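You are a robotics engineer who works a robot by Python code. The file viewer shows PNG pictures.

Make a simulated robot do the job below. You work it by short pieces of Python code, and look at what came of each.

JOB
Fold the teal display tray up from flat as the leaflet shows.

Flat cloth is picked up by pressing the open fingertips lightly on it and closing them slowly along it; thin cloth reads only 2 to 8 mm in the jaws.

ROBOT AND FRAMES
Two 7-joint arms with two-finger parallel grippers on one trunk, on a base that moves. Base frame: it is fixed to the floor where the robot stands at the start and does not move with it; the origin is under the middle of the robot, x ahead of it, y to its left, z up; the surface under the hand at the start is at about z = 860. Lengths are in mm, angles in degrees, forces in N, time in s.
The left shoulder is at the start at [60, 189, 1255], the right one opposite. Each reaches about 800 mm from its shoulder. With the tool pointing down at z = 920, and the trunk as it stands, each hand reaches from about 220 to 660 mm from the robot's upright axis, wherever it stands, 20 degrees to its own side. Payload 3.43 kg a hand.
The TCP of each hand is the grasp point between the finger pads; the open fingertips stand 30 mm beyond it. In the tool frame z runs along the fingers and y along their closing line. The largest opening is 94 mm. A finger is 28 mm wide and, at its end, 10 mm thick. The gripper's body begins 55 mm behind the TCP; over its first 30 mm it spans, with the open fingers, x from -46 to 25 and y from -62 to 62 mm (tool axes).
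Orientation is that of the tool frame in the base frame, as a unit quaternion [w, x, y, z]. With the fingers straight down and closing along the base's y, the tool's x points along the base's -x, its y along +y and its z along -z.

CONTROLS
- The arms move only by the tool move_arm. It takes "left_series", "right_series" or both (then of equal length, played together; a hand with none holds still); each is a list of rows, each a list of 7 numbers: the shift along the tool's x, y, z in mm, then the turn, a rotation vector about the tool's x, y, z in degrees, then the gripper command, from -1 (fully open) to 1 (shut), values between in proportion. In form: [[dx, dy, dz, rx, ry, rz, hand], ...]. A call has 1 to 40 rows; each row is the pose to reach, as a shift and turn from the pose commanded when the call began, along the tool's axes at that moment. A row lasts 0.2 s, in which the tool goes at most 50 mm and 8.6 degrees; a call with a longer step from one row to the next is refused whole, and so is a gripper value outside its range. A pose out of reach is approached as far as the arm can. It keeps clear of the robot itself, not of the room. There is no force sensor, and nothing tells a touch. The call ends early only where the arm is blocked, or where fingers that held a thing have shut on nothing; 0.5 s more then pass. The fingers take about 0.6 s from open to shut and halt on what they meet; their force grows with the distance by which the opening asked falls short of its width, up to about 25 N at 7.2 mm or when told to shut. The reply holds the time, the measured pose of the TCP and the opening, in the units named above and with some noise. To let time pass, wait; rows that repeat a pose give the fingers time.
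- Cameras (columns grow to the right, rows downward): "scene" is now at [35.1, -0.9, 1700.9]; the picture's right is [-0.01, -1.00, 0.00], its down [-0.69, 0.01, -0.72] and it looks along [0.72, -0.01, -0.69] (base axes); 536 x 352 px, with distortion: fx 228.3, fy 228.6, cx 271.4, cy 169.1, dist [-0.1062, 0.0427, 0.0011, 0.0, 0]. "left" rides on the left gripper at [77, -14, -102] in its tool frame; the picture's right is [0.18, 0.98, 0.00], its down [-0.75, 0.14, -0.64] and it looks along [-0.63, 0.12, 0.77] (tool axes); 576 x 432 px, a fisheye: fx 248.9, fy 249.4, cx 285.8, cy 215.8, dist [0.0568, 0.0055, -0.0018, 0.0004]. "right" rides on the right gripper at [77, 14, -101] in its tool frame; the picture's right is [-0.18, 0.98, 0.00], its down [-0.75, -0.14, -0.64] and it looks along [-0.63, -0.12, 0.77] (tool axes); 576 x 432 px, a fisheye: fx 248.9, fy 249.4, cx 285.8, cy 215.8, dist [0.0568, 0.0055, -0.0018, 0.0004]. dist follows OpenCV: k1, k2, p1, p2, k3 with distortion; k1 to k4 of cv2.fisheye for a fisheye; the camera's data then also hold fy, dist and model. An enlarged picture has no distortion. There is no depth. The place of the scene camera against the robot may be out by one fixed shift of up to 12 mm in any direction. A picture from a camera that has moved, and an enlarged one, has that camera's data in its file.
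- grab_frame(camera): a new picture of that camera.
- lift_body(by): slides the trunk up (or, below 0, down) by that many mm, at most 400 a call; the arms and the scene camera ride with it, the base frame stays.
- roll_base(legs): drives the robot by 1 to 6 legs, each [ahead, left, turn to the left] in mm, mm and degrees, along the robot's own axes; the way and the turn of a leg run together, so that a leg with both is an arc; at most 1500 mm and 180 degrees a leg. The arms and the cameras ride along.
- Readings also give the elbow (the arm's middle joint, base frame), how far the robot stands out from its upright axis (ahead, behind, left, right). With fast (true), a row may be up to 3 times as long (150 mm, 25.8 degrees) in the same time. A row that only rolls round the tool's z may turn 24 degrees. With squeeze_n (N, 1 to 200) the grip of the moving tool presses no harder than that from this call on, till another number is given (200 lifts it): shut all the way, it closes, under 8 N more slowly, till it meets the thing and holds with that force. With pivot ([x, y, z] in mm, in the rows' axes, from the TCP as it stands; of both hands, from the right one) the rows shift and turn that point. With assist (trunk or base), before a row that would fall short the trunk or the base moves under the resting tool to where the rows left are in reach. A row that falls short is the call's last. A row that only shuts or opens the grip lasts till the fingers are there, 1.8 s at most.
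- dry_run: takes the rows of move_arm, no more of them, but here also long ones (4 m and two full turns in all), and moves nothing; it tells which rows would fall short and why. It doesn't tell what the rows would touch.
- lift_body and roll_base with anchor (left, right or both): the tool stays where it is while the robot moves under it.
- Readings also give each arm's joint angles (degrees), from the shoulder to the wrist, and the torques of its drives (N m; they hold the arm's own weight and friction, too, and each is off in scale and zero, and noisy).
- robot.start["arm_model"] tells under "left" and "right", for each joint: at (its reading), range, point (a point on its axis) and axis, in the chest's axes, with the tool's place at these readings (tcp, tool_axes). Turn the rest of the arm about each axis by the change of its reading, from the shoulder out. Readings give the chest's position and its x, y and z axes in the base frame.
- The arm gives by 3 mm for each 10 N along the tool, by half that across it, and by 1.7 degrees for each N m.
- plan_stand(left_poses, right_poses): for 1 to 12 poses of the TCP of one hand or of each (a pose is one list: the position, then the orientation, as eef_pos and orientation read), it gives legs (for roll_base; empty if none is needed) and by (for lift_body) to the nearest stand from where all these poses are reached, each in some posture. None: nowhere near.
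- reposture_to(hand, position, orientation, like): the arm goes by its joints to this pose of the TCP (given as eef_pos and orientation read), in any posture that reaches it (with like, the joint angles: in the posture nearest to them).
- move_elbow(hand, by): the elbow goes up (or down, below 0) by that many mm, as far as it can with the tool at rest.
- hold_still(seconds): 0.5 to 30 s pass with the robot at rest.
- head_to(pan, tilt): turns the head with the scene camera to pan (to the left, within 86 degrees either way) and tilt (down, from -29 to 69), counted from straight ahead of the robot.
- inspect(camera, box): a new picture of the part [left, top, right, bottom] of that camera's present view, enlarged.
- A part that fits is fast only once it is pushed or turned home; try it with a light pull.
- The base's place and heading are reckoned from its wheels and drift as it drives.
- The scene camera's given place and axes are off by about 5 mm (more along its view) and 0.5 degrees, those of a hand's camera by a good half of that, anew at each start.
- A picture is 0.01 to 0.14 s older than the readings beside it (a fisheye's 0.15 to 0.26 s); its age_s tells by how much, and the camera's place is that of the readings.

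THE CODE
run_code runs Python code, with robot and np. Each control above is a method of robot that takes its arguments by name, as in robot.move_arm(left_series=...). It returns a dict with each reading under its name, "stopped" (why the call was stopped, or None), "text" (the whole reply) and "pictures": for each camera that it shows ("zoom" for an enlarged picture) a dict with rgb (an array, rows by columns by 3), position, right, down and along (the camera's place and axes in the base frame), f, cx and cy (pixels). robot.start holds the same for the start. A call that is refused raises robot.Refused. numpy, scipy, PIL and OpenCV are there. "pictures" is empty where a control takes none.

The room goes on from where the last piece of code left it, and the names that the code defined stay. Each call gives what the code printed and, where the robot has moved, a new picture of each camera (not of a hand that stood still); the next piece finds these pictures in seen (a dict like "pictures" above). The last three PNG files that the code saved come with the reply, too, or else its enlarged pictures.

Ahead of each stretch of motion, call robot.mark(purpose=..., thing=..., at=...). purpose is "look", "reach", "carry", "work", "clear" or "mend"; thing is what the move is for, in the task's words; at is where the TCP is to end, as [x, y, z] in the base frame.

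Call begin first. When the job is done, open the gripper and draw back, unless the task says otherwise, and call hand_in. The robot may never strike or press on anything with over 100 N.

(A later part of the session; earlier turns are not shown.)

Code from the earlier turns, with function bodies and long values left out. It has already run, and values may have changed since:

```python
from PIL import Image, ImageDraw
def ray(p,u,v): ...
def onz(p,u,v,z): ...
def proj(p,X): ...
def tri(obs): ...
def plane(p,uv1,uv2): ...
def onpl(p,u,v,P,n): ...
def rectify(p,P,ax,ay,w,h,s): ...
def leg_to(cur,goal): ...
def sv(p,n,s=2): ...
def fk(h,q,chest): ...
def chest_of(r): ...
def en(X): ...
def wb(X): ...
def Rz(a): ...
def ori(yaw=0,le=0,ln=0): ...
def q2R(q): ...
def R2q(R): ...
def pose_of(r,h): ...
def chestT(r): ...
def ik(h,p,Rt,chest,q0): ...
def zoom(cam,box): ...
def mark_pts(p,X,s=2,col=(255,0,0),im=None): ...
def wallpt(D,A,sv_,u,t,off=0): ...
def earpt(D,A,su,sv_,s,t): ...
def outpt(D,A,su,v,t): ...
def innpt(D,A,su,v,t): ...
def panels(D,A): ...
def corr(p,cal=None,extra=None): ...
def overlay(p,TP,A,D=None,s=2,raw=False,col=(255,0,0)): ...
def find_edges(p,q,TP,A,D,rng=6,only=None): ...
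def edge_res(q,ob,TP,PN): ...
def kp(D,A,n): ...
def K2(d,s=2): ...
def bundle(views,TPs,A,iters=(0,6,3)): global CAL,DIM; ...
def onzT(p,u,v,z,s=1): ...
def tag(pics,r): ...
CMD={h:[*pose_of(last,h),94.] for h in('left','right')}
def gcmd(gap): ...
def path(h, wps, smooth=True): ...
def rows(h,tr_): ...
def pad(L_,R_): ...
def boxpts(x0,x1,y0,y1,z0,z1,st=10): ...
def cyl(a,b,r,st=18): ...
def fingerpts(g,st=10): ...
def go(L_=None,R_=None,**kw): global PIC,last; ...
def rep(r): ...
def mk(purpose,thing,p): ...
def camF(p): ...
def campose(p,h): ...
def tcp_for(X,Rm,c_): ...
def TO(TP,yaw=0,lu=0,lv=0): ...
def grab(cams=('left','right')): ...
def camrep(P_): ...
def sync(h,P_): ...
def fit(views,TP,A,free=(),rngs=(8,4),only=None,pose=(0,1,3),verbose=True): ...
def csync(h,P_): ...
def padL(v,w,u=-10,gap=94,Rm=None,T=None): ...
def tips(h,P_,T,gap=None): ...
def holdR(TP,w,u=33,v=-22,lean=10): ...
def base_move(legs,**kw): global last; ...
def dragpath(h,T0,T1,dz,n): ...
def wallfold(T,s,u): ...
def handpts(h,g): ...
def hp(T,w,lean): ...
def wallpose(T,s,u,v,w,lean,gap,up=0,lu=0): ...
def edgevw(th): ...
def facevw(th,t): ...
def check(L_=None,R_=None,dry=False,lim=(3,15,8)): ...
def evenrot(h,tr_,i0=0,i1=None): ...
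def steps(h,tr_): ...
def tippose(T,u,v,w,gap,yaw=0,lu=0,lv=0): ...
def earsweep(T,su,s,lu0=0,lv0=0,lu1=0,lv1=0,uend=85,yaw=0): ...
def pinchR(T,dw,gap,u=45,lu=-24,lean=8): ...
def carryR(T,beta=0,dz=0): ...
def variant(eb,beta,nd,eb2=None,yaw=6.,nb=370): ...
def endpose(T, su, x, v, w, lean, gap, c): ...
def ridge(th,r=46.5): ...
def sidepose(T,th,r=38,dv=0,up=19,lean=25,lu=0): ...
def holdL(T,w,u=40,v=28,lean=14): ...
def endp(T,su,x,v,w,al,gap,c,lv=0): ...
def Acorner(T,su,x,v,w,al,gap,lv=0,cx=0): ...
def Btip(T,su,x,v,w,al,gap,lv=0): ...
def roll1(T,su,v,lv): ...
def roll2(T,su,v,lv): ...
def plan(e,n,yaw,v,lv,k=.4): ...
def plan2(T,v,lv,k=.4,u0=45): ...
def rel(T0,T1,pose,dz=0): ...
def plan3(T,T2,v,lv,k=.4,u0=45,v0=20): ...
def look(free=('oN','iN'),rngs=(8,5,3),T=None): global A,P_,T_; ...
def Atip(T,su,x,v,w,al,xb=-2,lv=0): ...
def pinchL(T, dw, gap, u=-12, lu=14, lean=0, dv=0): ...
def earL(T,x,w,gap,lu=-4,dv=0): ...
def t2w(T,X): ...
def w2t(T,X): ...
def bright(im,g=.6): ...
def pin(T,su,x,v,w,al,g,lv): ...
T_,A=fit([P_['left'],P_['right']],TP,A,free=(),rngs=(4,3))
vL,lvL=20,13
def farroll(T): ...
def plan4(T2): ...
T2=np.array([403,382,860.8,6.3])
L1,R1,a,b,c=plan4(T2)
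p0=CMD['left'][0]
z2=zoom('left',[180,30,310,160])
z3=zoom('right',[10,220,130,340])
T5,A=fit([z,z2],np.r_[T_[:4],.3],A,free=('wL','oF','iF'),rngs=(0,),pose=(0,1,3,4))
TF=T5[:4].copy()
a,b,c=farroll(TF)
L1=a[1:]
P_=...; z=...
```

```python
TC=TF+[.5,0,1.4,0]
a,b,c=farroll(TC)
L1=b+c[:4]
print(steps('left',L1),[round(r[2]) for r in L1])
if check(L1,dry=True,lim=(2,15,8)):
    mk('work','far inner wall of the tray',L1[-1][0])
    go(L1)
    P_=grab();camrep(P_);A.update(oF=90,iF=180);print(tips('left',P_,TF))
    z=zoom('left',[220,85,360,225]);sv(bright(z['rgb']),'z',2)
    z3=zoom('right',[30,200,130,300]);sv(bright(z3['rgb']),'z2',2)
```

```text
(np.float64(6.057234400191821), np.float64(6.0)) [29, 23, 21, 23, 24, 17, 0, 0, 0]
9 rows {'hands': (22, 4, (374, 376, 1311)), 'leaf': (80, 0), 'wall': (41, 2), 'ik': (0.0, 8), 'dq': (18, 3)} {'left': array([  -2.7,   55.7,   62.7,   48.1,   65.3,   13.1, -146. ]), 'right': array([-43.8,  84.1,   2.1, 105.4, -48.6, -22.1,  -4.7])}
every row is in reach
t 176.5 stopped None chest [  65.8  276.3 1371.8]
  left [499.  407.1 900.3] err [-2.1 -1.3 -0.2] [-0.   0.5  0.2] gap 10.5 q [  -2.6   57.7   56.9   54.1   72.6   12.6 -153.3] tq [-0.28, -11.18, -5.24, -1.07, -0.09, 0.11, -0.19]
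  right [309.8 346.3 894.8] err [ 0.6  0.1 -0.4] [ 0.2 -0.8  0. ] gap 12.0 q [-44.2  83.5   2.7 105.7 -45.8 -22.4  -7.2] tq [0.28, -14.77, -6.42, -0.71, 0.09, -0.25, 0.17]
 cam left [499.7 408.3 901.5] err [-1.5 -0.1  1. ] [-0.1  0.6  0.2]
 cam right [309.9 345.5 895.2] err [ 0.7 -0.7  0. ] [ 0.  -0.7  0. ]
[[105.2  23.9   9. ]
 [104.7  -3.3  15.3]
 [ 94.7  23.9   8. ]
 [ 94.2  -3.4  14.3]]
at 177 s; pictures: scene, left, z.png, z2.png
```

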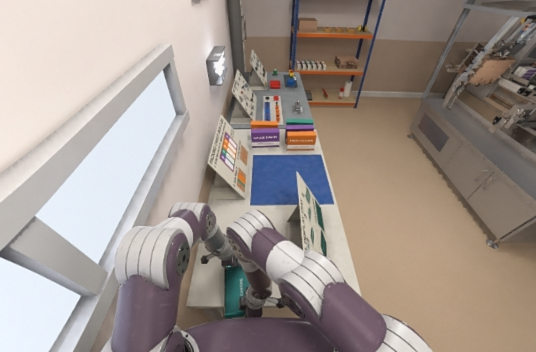

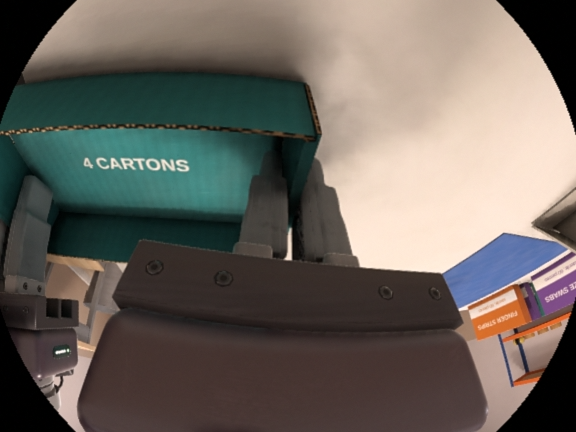

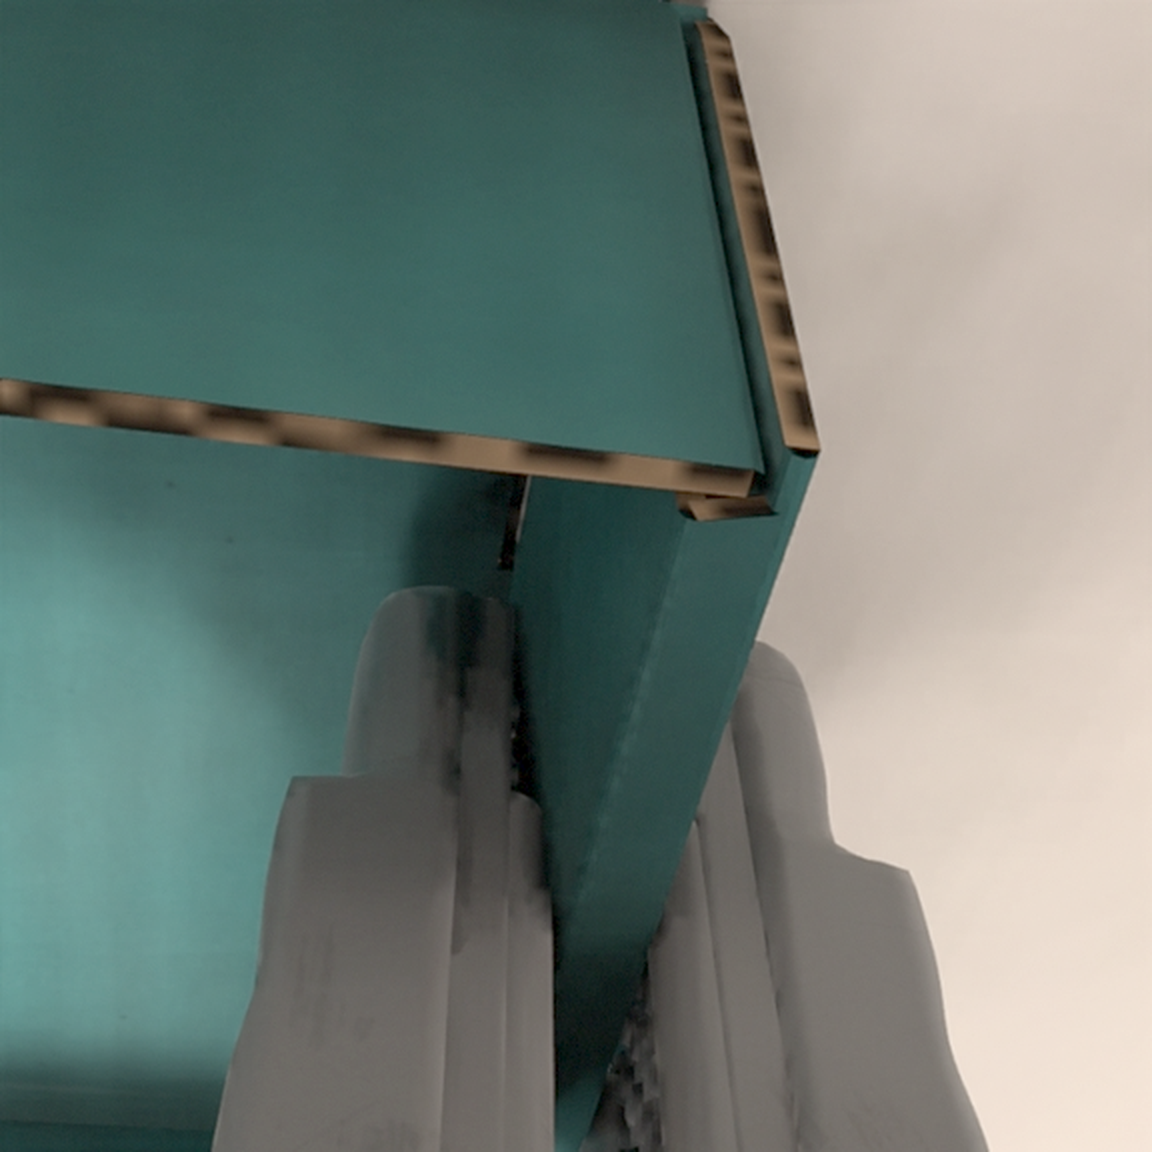

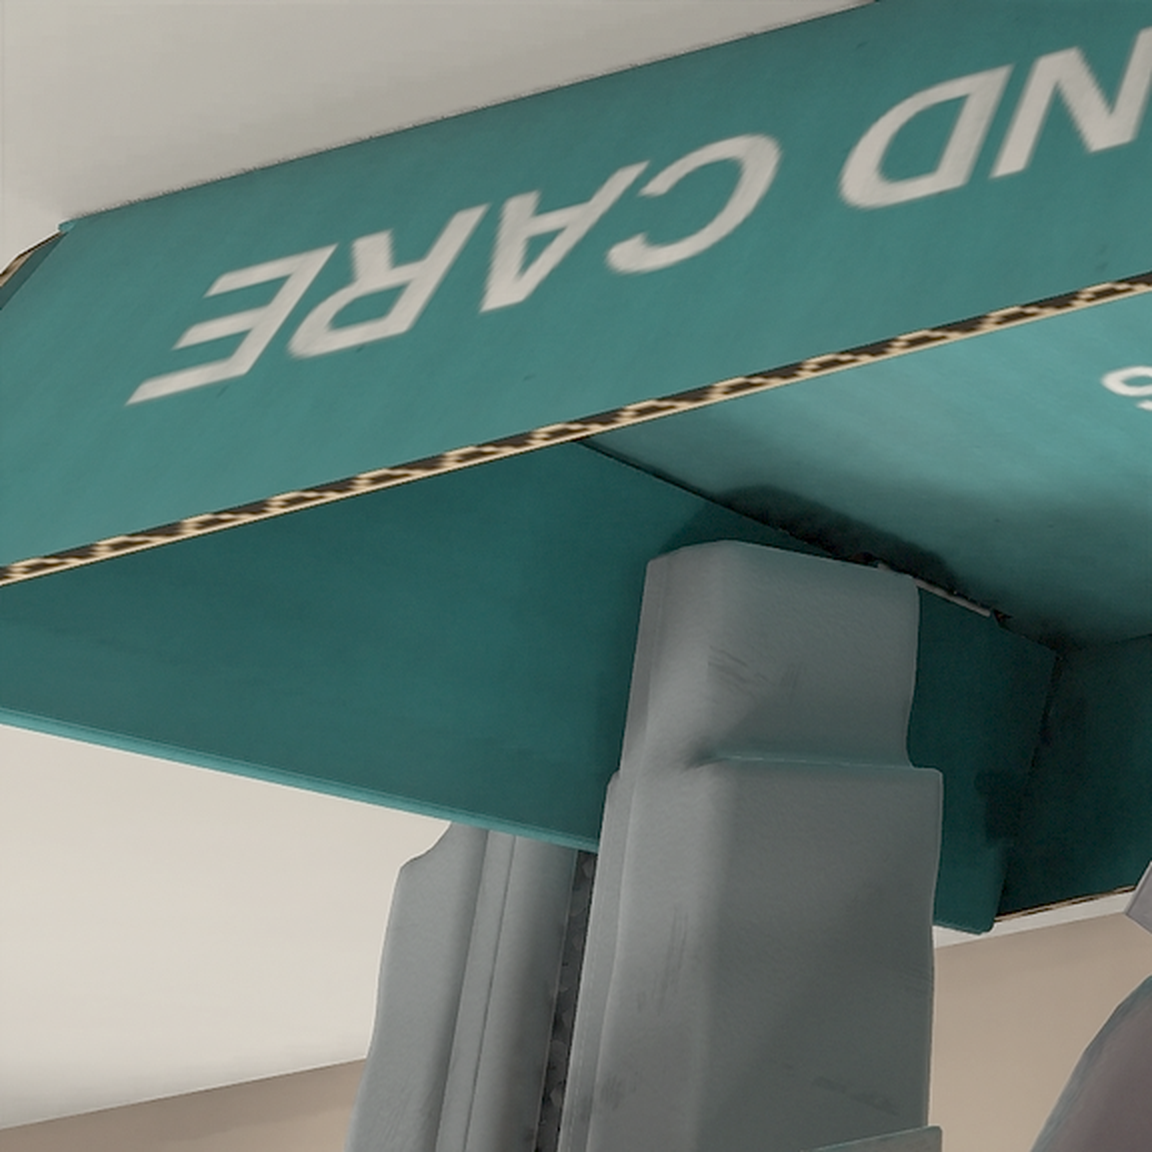

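```python
L1=[pin(TC,1,x,vL,w,al,0,lvL) for x,w,al in[(-1,4,-6.3),(-.7,0,-6.6),(-.3,-4,-7),(0,-6,-7),(0,-6,-7)]]
if check(L1,dry=True,lim=(2,15,8)):
    mk('work','far inner wall of the tray',L1[-1][0])
    r=go(L1,squeeze_n=12);print(r['text'][-200:])
    P_=grab();camrep(P_);print(tips('left',P_,TF))
    z=zoom('left',[220,85,360,225]);sv(bright(z['rgb']),'z',2)
    z3=zoom('right',[55,215,125,285]);z4=zoom('left',[0,115,70,185]);sv(np.hstack([bright(z3['rgb']),bright(z4['rgb'])]),'z2',1.6)
```

```text
5 rows {'hands': (23, 2, (371, 373, 1326)), 'leaf': (79, 0), 'wall': (43, 0), 'ik': (0.0, 4), 'dq': (4, 0)} {'left': array([  -2.5,   59.5,   60.4,   48. ,   75.1,   12.2, -156.3]), 'right': array([-43.9,  84.4,   1.7, 105. , -49.4, -21.8,  -3.7])}
every row is in reach
t 177.8 stopped None chest [  65.3  277.1 1371.2]
  left [500.6 408.2 894.4] err [0.9 0.  7. ] [-0.2  0.7  0.2] gap 12.0 q [  -2.5   57.    62.7   47.    67.2   13.1 -147.9] tq [-0.71, -4.37, -0.64, 0.54, -0.29, -0.96, -0.2]
  right [309.7 346.4 894.8] err [ 0.5  0.2 -0.4] [ 0.1 -0.9  0.1] gap 12.0 q [-44.1  82.4   4.9 104.2 -46.4 -22.2  -6.6] tq [-0.22, -13.61, -4.46, 1.42, -0.13, -0.11, 0.11]
]
stands out: [478.0, 250.0, 267.0, 281.0]
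chest position: [224.2, 175.4, 1371.2]
chest axes: [[0.7834, -0.6215, 0.0001], [0.6215, 0.7834, -0.0004], [0.0002, 0.0004, 1.0]]
head pan, tilt: [-0.6, 44.0]
 cam left [499.6 409.3 896.6] err [-0.1  1.1  9.1] [-0.2  0.7  0.2]
 cam right [309.8 345.6 895.1] err [ 0.6 -0.6 -0. ] [ 0.  -0.9  0. ]
[[106.4  24.9   4.2]
 [105.8  -2.4  10.5]
 [ 94.4  24.8   2.9]
 [ 93.8  -2.4   9.2]]
at 178 s; pictures: scene, left, z.png, z2.png
```

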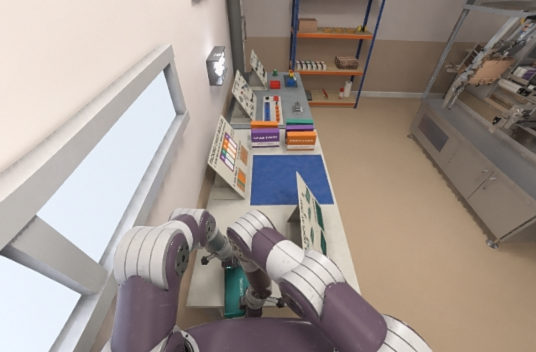

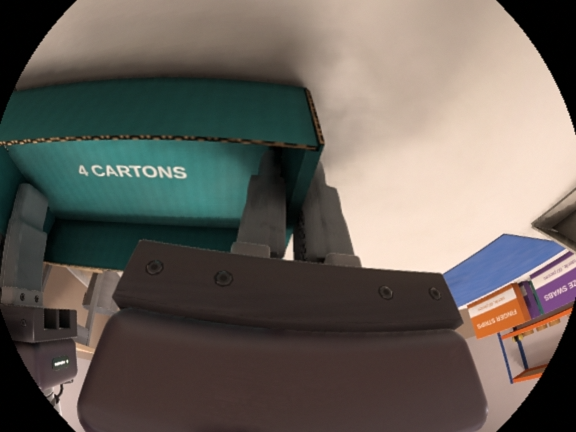

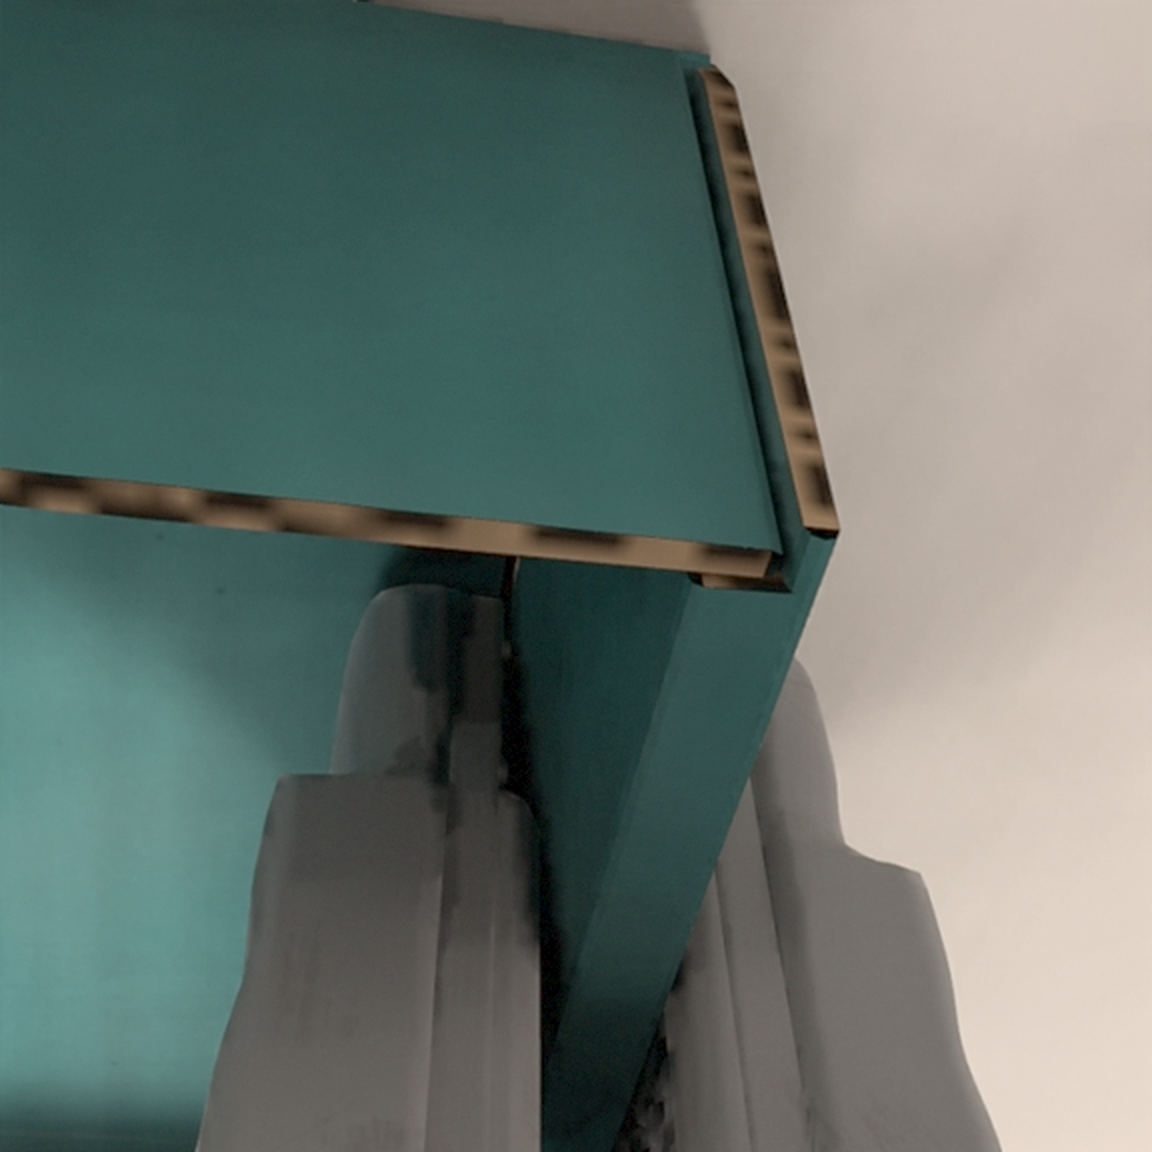

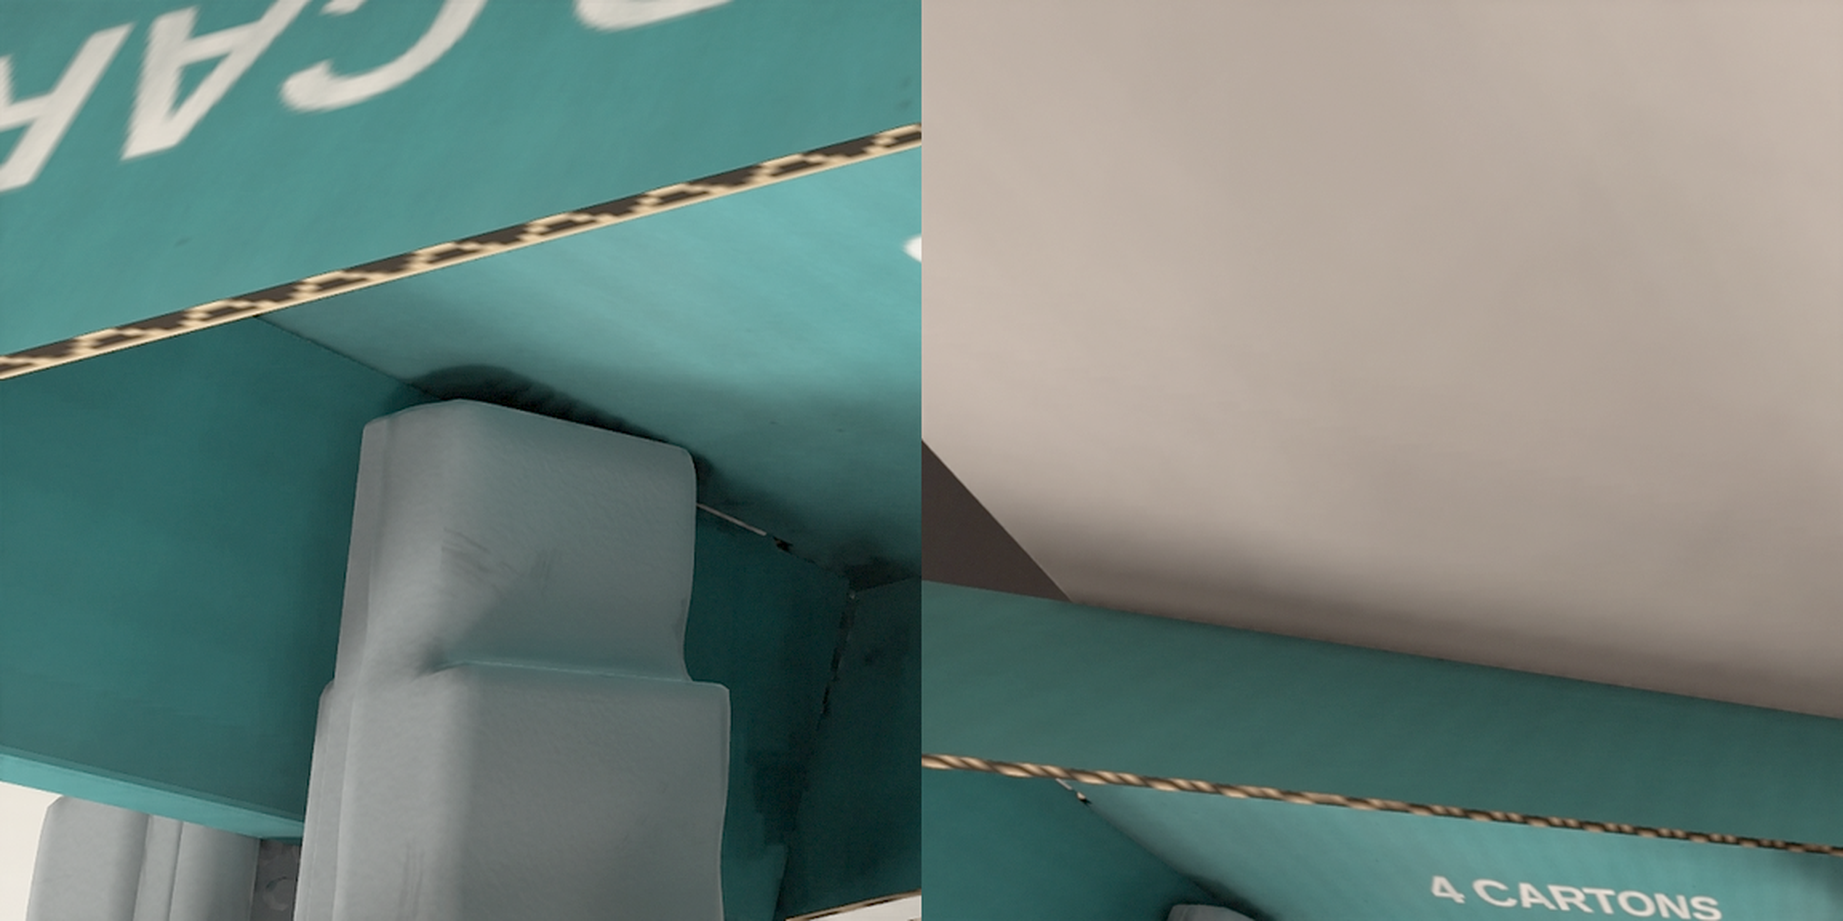

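```python
L1=[pin(TC,1,x,vL,w,al,g,lvL) for x,w,al,g in[(-.5,-2,-7,34),(-.5,2,-7,34),(1,12,-6,34),(2,26,-5,34)]]
if check(L1,dry=True,lim=(2,15,8)):
    mk('clear','far inner wall of the tray',L1[-1][0])
    r=go(L1,squeeze_n=200)
    P_=grab();camrep(P_);print(tips('left',P_,TF))
    z=zoom('left',[230,60,350,180]);sv(bright(z['rgb']),'z',2)
    z3=zoom('right',[55,215,135,295]);z4=zoom('left',[0,85,70,155]);sv(np.hstack([bright(z3['rgb']),bright(z4['rgb'])]),'z2',1.6)
```

```text
4 rows {'hands': (22, 0, (373, 375, 1311)), 'leaf': (79, 0), 'wall': (42, 0), 'ik': (0.0, 3), 'dq': (5, 3)} {'left': array([  -2.5,   52.9,   59.8,   54.5,   64. ,   13.5, -144.8]), 'right': array([-43.7,  83.2,   4. , 103.8, -49.8, -21.7,  -3.4])}
every row is in reach
t 179.0 stopped None chest [  65.9  276.3 1370.4]
  left [497.4 408.1 917.2] err [-1.3  0.  -2.4] [-0.1  0.1  0. ] gap 34.4 q [  -2.6   52.    61.6   53.5   64.2   13.5 -144.8] tq [-0.19, -11.7, -6.19, -1.69, 0.04, 0.09, -0.04]
  right [309.7 346.3 897.5] err [0.5 0.1 2.3] [ 0.3 -0.8  0.1] gap 11.9 q [-44.1  82.2   4.9 104.6 -46.4 -22.2  -6.6] tq [0.0, -13.69, -4.86, 0.16, 0.01, -0.17, 0.17]
 cam left [497.8 407.2 917.1] err [-1.  -0.9 -2.5] [-0.1 -0.1  0.1]
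 cam right [310.7 345.6 896.8] err [ 1.5 -0.7  1.6] [ 0.1 -0.7  0.1]
[[114.9  23.   25.5]
 [114.4  -4.2  31.9]
 [ 80.6  23.   22.5]
 [ 80.1  -4.3  28.9]]
at 179 s; pictures: scene, left, z.png, z2.png
```

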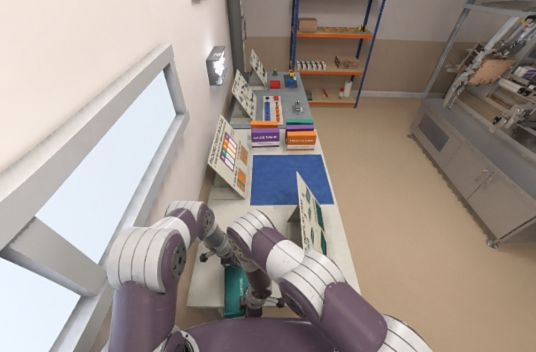

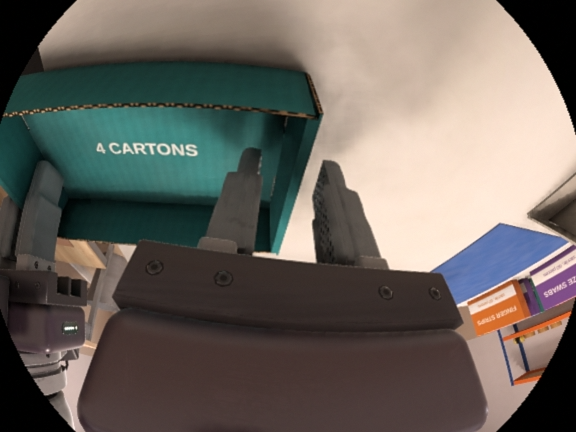

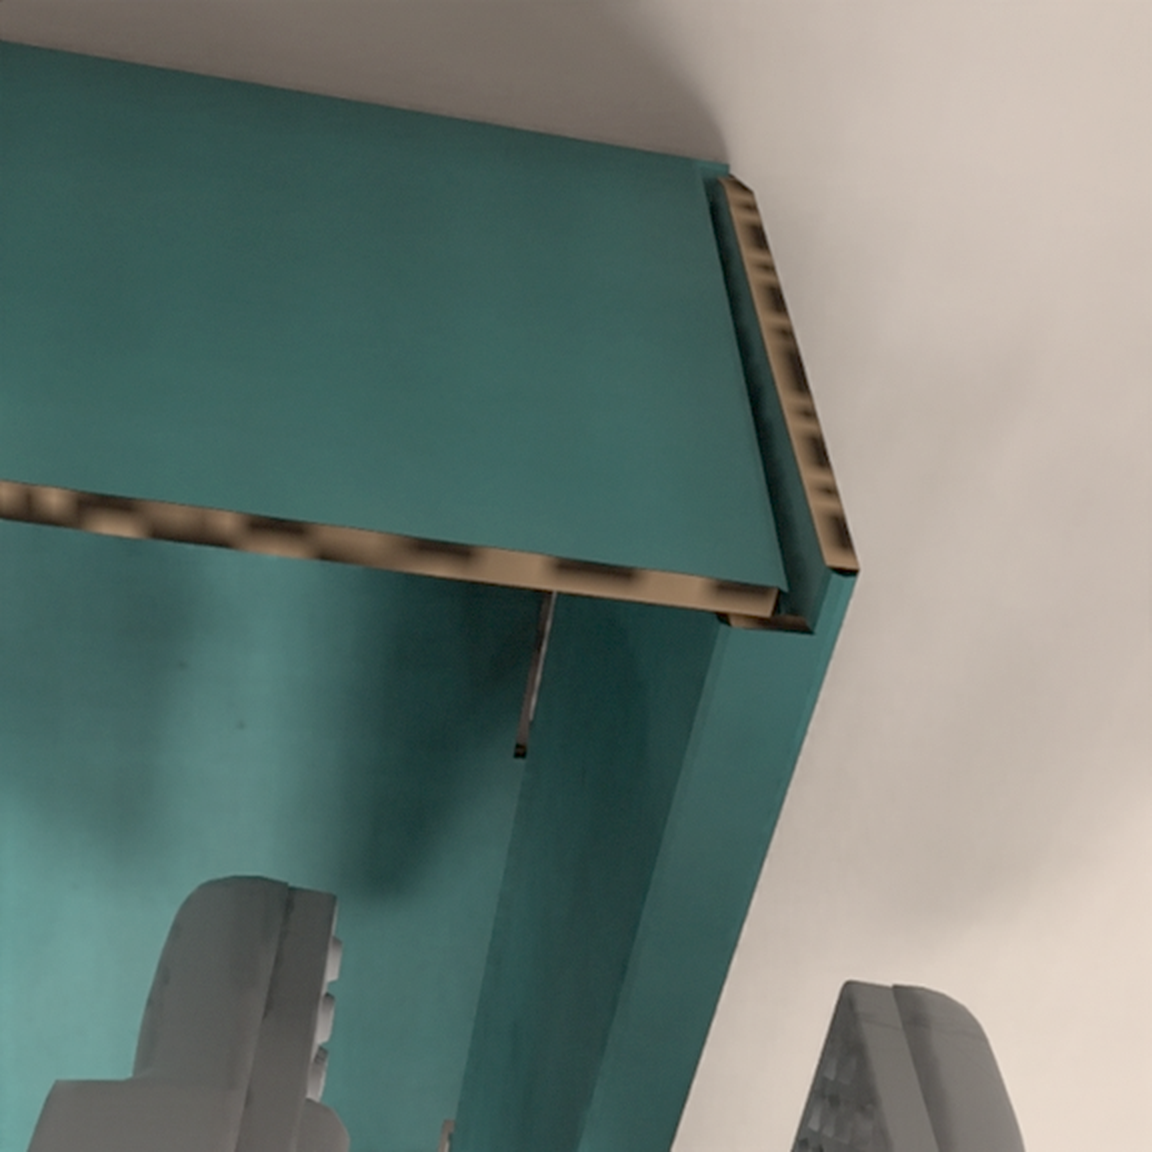

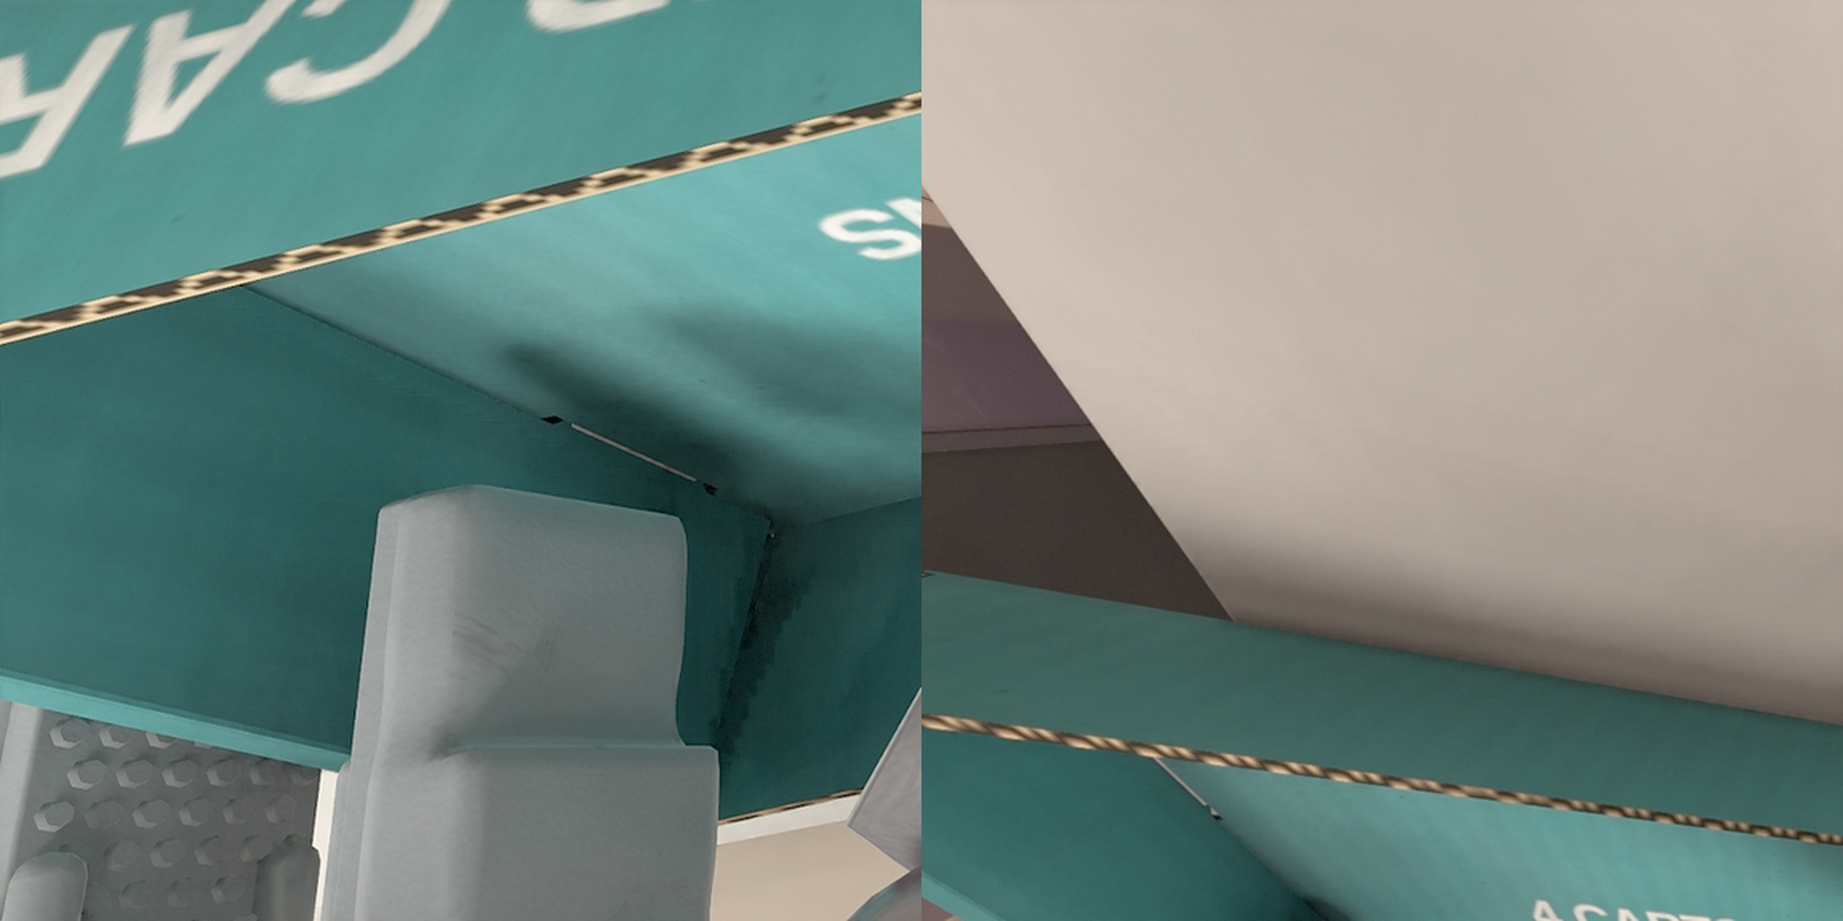

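```python
T3=np.array([540,422,860.8,8.])
hold=tuple(CMD['right'])
ss=((1-np.cos(np.linspace(0,np.pi,10)))/2)[1:]
R1=[hold]+[rel(T2,T2+(T3-T2)*s,hold,1.0*np.sin(np.pi*s)**.3 if s<1 else -2.5) for s in ss]
p0=CMD['left'][0]
L1=path('left',[(2,p0+[6,1,48],None,45),(7,[605,440,1020],TO(T3,-90,-3,10),70)]);L1=L1[:1]+evenrot('left',L1,1,8)[1:]
pe,Re,_=R1[-1]
R2=[(pe,Re,34),(pe+[0,0,2],Re,34),(pe+[1,0,14],Re,34),(pe+[2,0,40],Re,34),(pe+[0,-3,75],Re,45),(pe+[-10,-12,105],Re,60),(pe+[-18,-18,120],Re,70)]
print(steps('left',L1),steps('right',R1+R2))
if check(L1,R1+R2,dry=True,lim=(2,15,8)):
    mk('carry','teal display tray',R1[-1][0])
    go(L1,R1)
    A.update(wL=90,wR=90,eFL=90,eFR=90)
    look(free=('wL','wR'),rngs=(8,5,3),T=T3)
    z=zoom('right',[210,85,350,225]);sv(bright(z['rgb']),'z',2)
```

```text
(np.float64(27.83028781640902), np.float64(0.5360994484645734)) (np.float64(35.185224171518364), np.float64(0.2952019020337819))
17 rows {'hands': (23, 14, (521, 407, 1076)), 'leaf': (54, 16), 'wall': (40, 8), 'ik': (0.0, 16), 'dq': (18, 5)} {'left': array([   0.8,   59.6,   22.8,   67.1,   20.8,   27.8, -101.2]), 'right': array([ -34. ,   73.5,  -12.7,  105. , -129.2,  -21.8,   68.2])}
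every row is in reach
t 181.9 stopped None chest [  65.1  276.2 1377.5]
  left [ 606.5  439.8 1019.9] err [ 1.5 -0.2 -0.1] [-0.1 -0.1  0.1] gap 70.0 q [   0.7   62.    19.2   69.6   22.1   26.3 -102.5] tq [-0.21, -14.2, -8.36, -2.97, 0.05, -0.03, 0.01]
  right [448.9 384.3 896.2] err [1.6 0.9 3.5] [ 0.2 -0.7  0.2] gap 12.1 q [ -34.8   96.9  -13.4   79.8 -132.9  -22.6   72.7] tq [0.83, -12.94, -6.31, -2.45, 0.15, 0.63, -0.03]
 cam left [ 604.8  440.6 1020.6] err [-0.2  0.6  0.6] [-0.1 -0.3  0. ]
 cam right [449.3 384.  895.7] err [2.  0.6 3. ] [ 0.  -0.7  0.1]
fit [544.1 419.5 860.8   7.4] {'wL': 86.0, 'wR': 98.3} n 33 med 0.82
[[ 99.5  22.3 129.8]
 [ 99.7  -5.3 134.7]
 [ 29.6  21.1 125.8]
 [ 29.8  -6.4 130.7]]
[[-108.3  -29.1    3.3]
 [-107.9   -2.    10.4]
 [ -96.2  -28.8    1.8]
 [ -95.9   -1.8    9. ]]
at 182 s; pictures: scene, right, left, l.png, r.png, z.png
```

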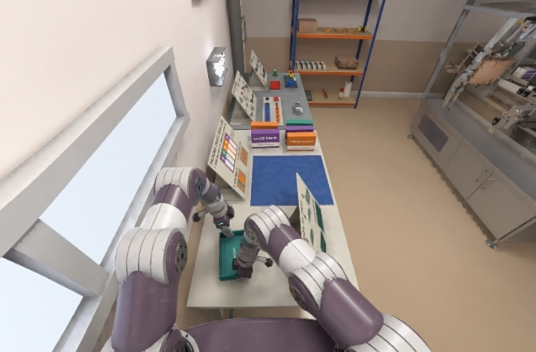

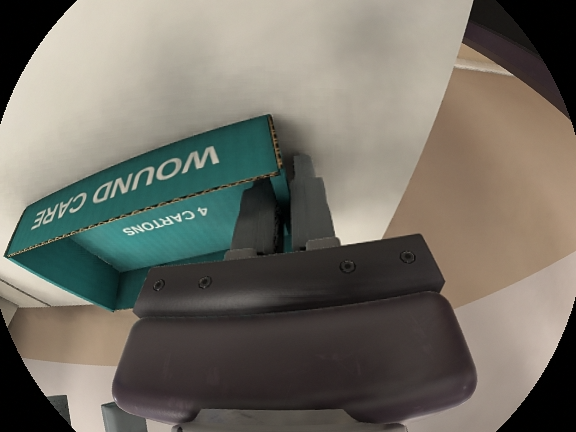

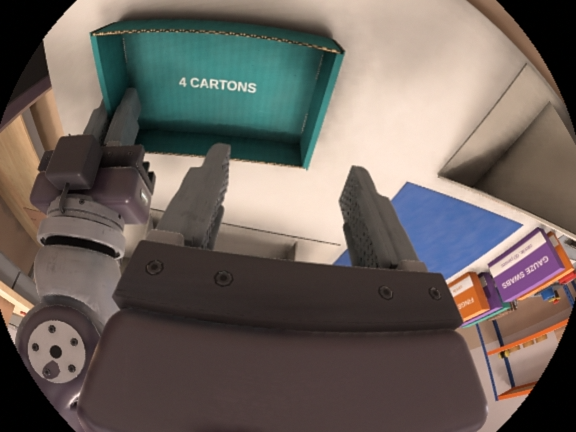

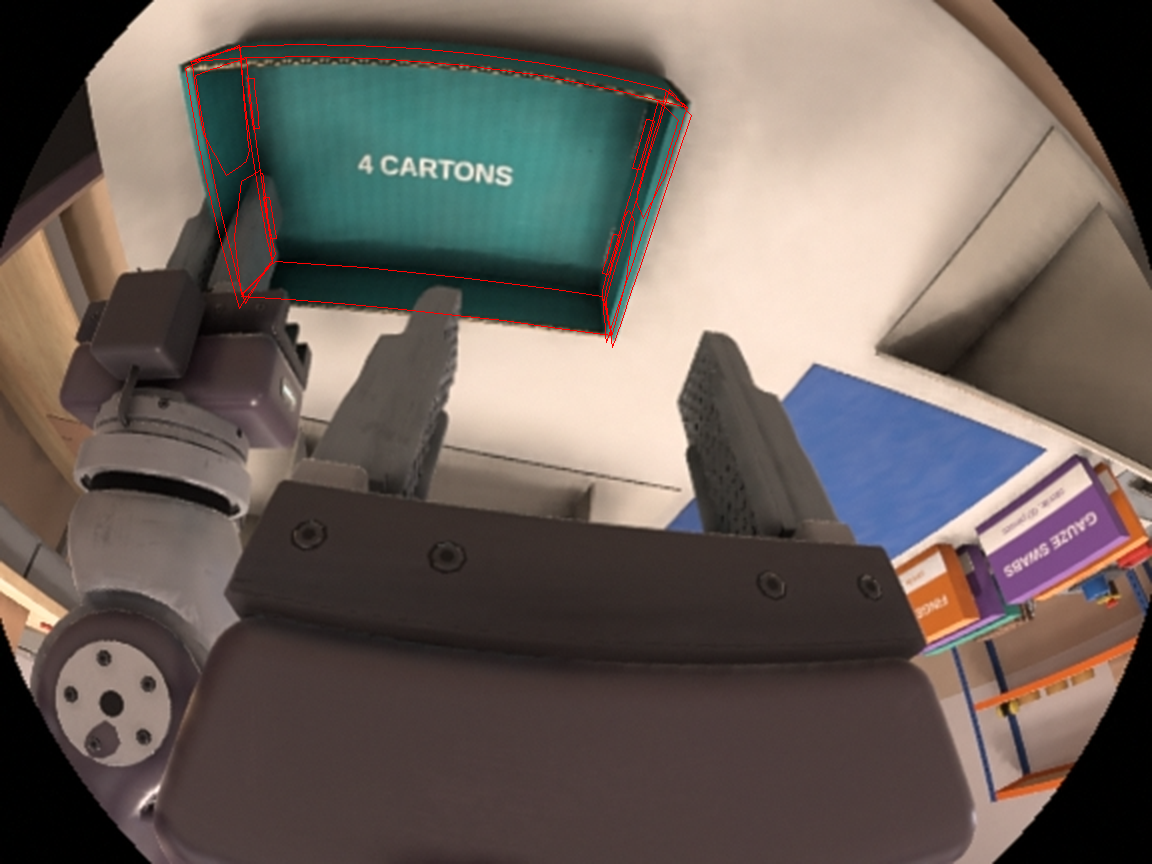

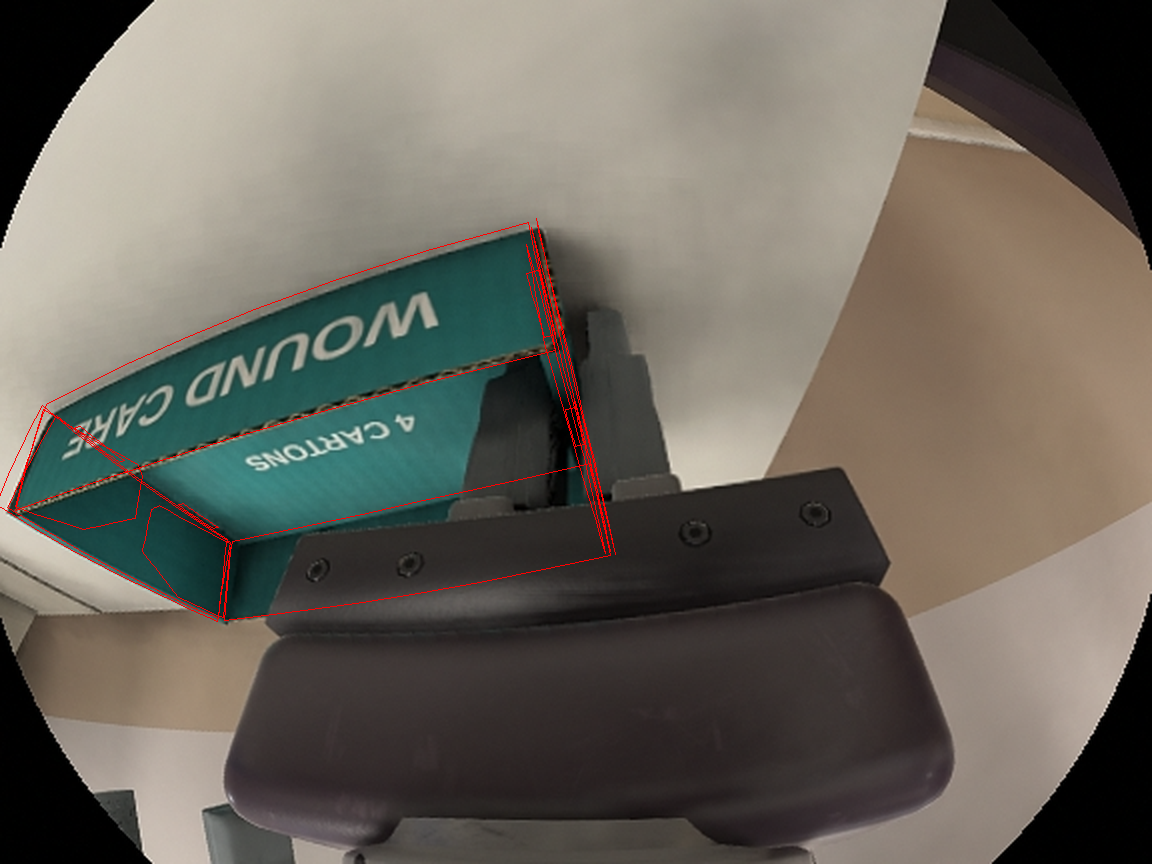

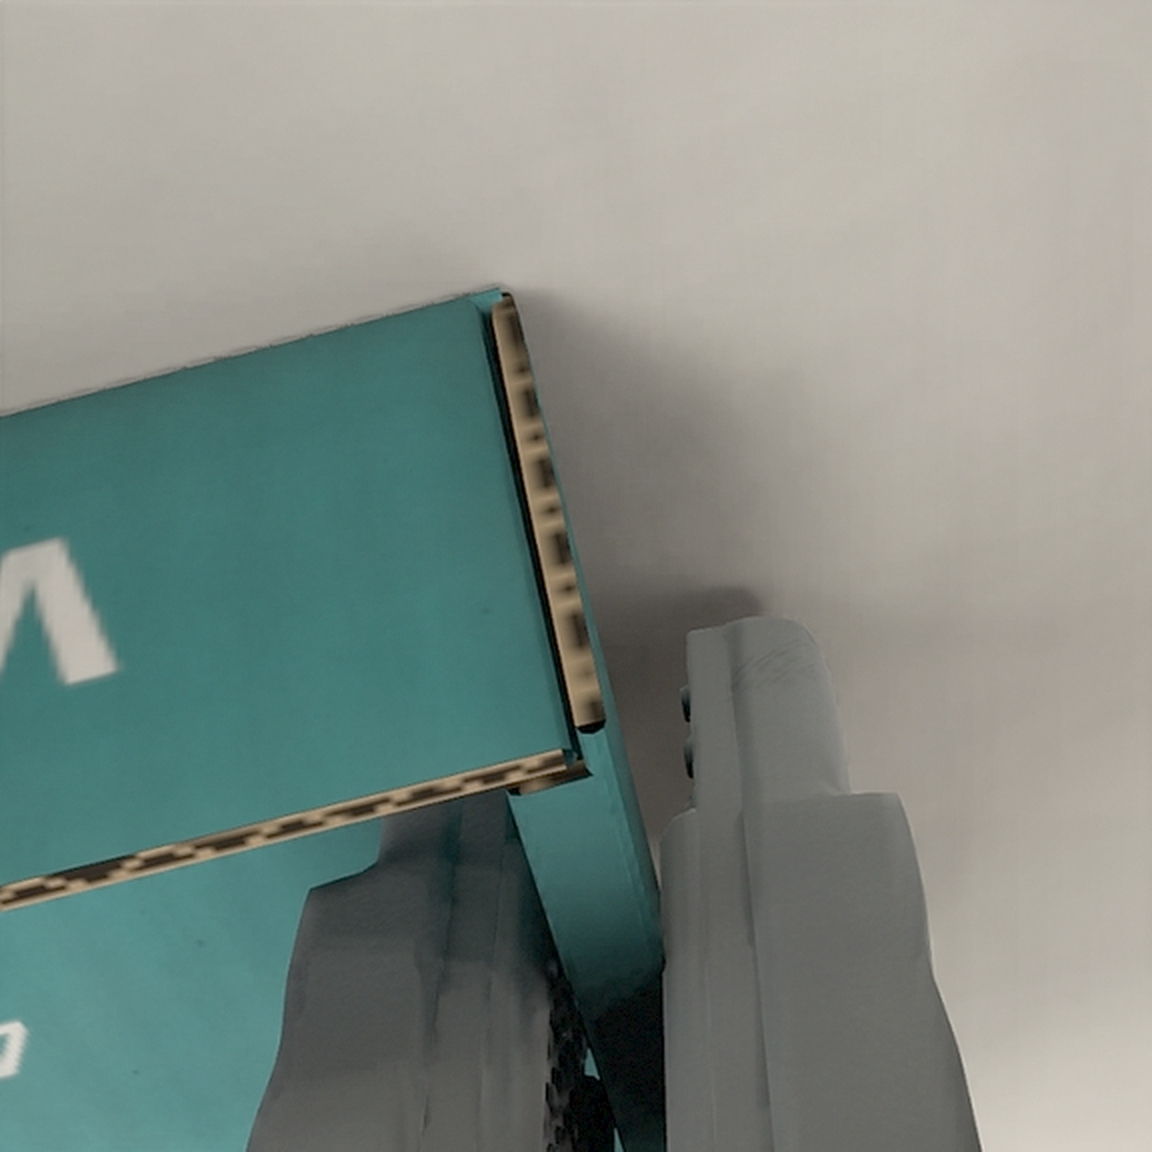

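```python
R2=[(pe+[0,0,2],Re,36),(pe+[1,0,7],Re,36),(pe+[3,0,24],Re,36),(pe+[4,0,52],Re,40),(pe+[0,-4,84],Re,52),(pe+[-10,-12,110],Re,64),(pe+[-18,-18,122],Re,70)]
if check(None,R2,dry=True,lim=(2,15,8)):
    mk('clear','teal display tray',R2[-1][0])
    go(None,R2,squeeze_n=200)
    P_=grab()
    def zat(cam,X,r):
        c=proj(P_[cam],wb(t2w(T3+[1.5,0,0,-.3],[X])))[0];return zoom(cam,[max(c[0]-r,0),max(c[1]-r,0),c[0]+r,c[1]+r])
    zs=[zat('right',[-96,-32,0],28),zat('right',[-96,32,0],28),zat('left',[96,32,0],28),zat('left',[96,-32,0],28),zat('left',[-96,0,10],45),zat('right',[96,0,10],45)]
    ims=[np.array(Image.fromarray(bright(q['rgb'])).resize((600,600),Image.LANCZOS)) for q in zs]
    sv(np.vstack([np.hstack([ims[0],ims[1],ims[4]]),np.hstack([ims[2],ims[3],ims[5]])]),'z',1)
    sv(P_['left'],'l',2);sv(P_['right'],'r',2)
```

```text
7 rows {'hands': (23, 4, (521, 406, 1085)), 'leaf': (54, 6), 'wall': (40, 0), 'ik': (0.0, 6), 'dq': (7, 5)} {'left': array([   0.8,   62.7,   18.8,   69. ,   21.4,   26.9, -102. ]), 'right': array([ -33.9,   74.6,  -12.9,  104.3, -129. ,  -21.7,   67.9])}
every row is in reach
t 183.8 stopped None chest [  66.7  277.3 1376.2]
  left [ 606.4  440.4 1019.4] err [ 1.4  0.4 -0.6] [-0.1 -0.1  0.1] gap 70.0 q [   0.8   62.    19.3   69.7   22.2   26.3 -102.7] tq [-0.06, -14.44, -8.46, -2.84, 0.1, -0.18, 0.03]
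  right [ 431.9  366.5 1017. ] err [2.6 1.1 2.3] [ 0.4 -0.   0.2] gap 70.2 q [ -33.8   72.7  -10.7  104.1 -127.7  -21.7   66.2] tq [-0.18, -15.45, -8.04, -2.27, 0.05, -0.25, 0.05]
at 184 s; pictures: scene, right, z.png, l.png, r.png
```

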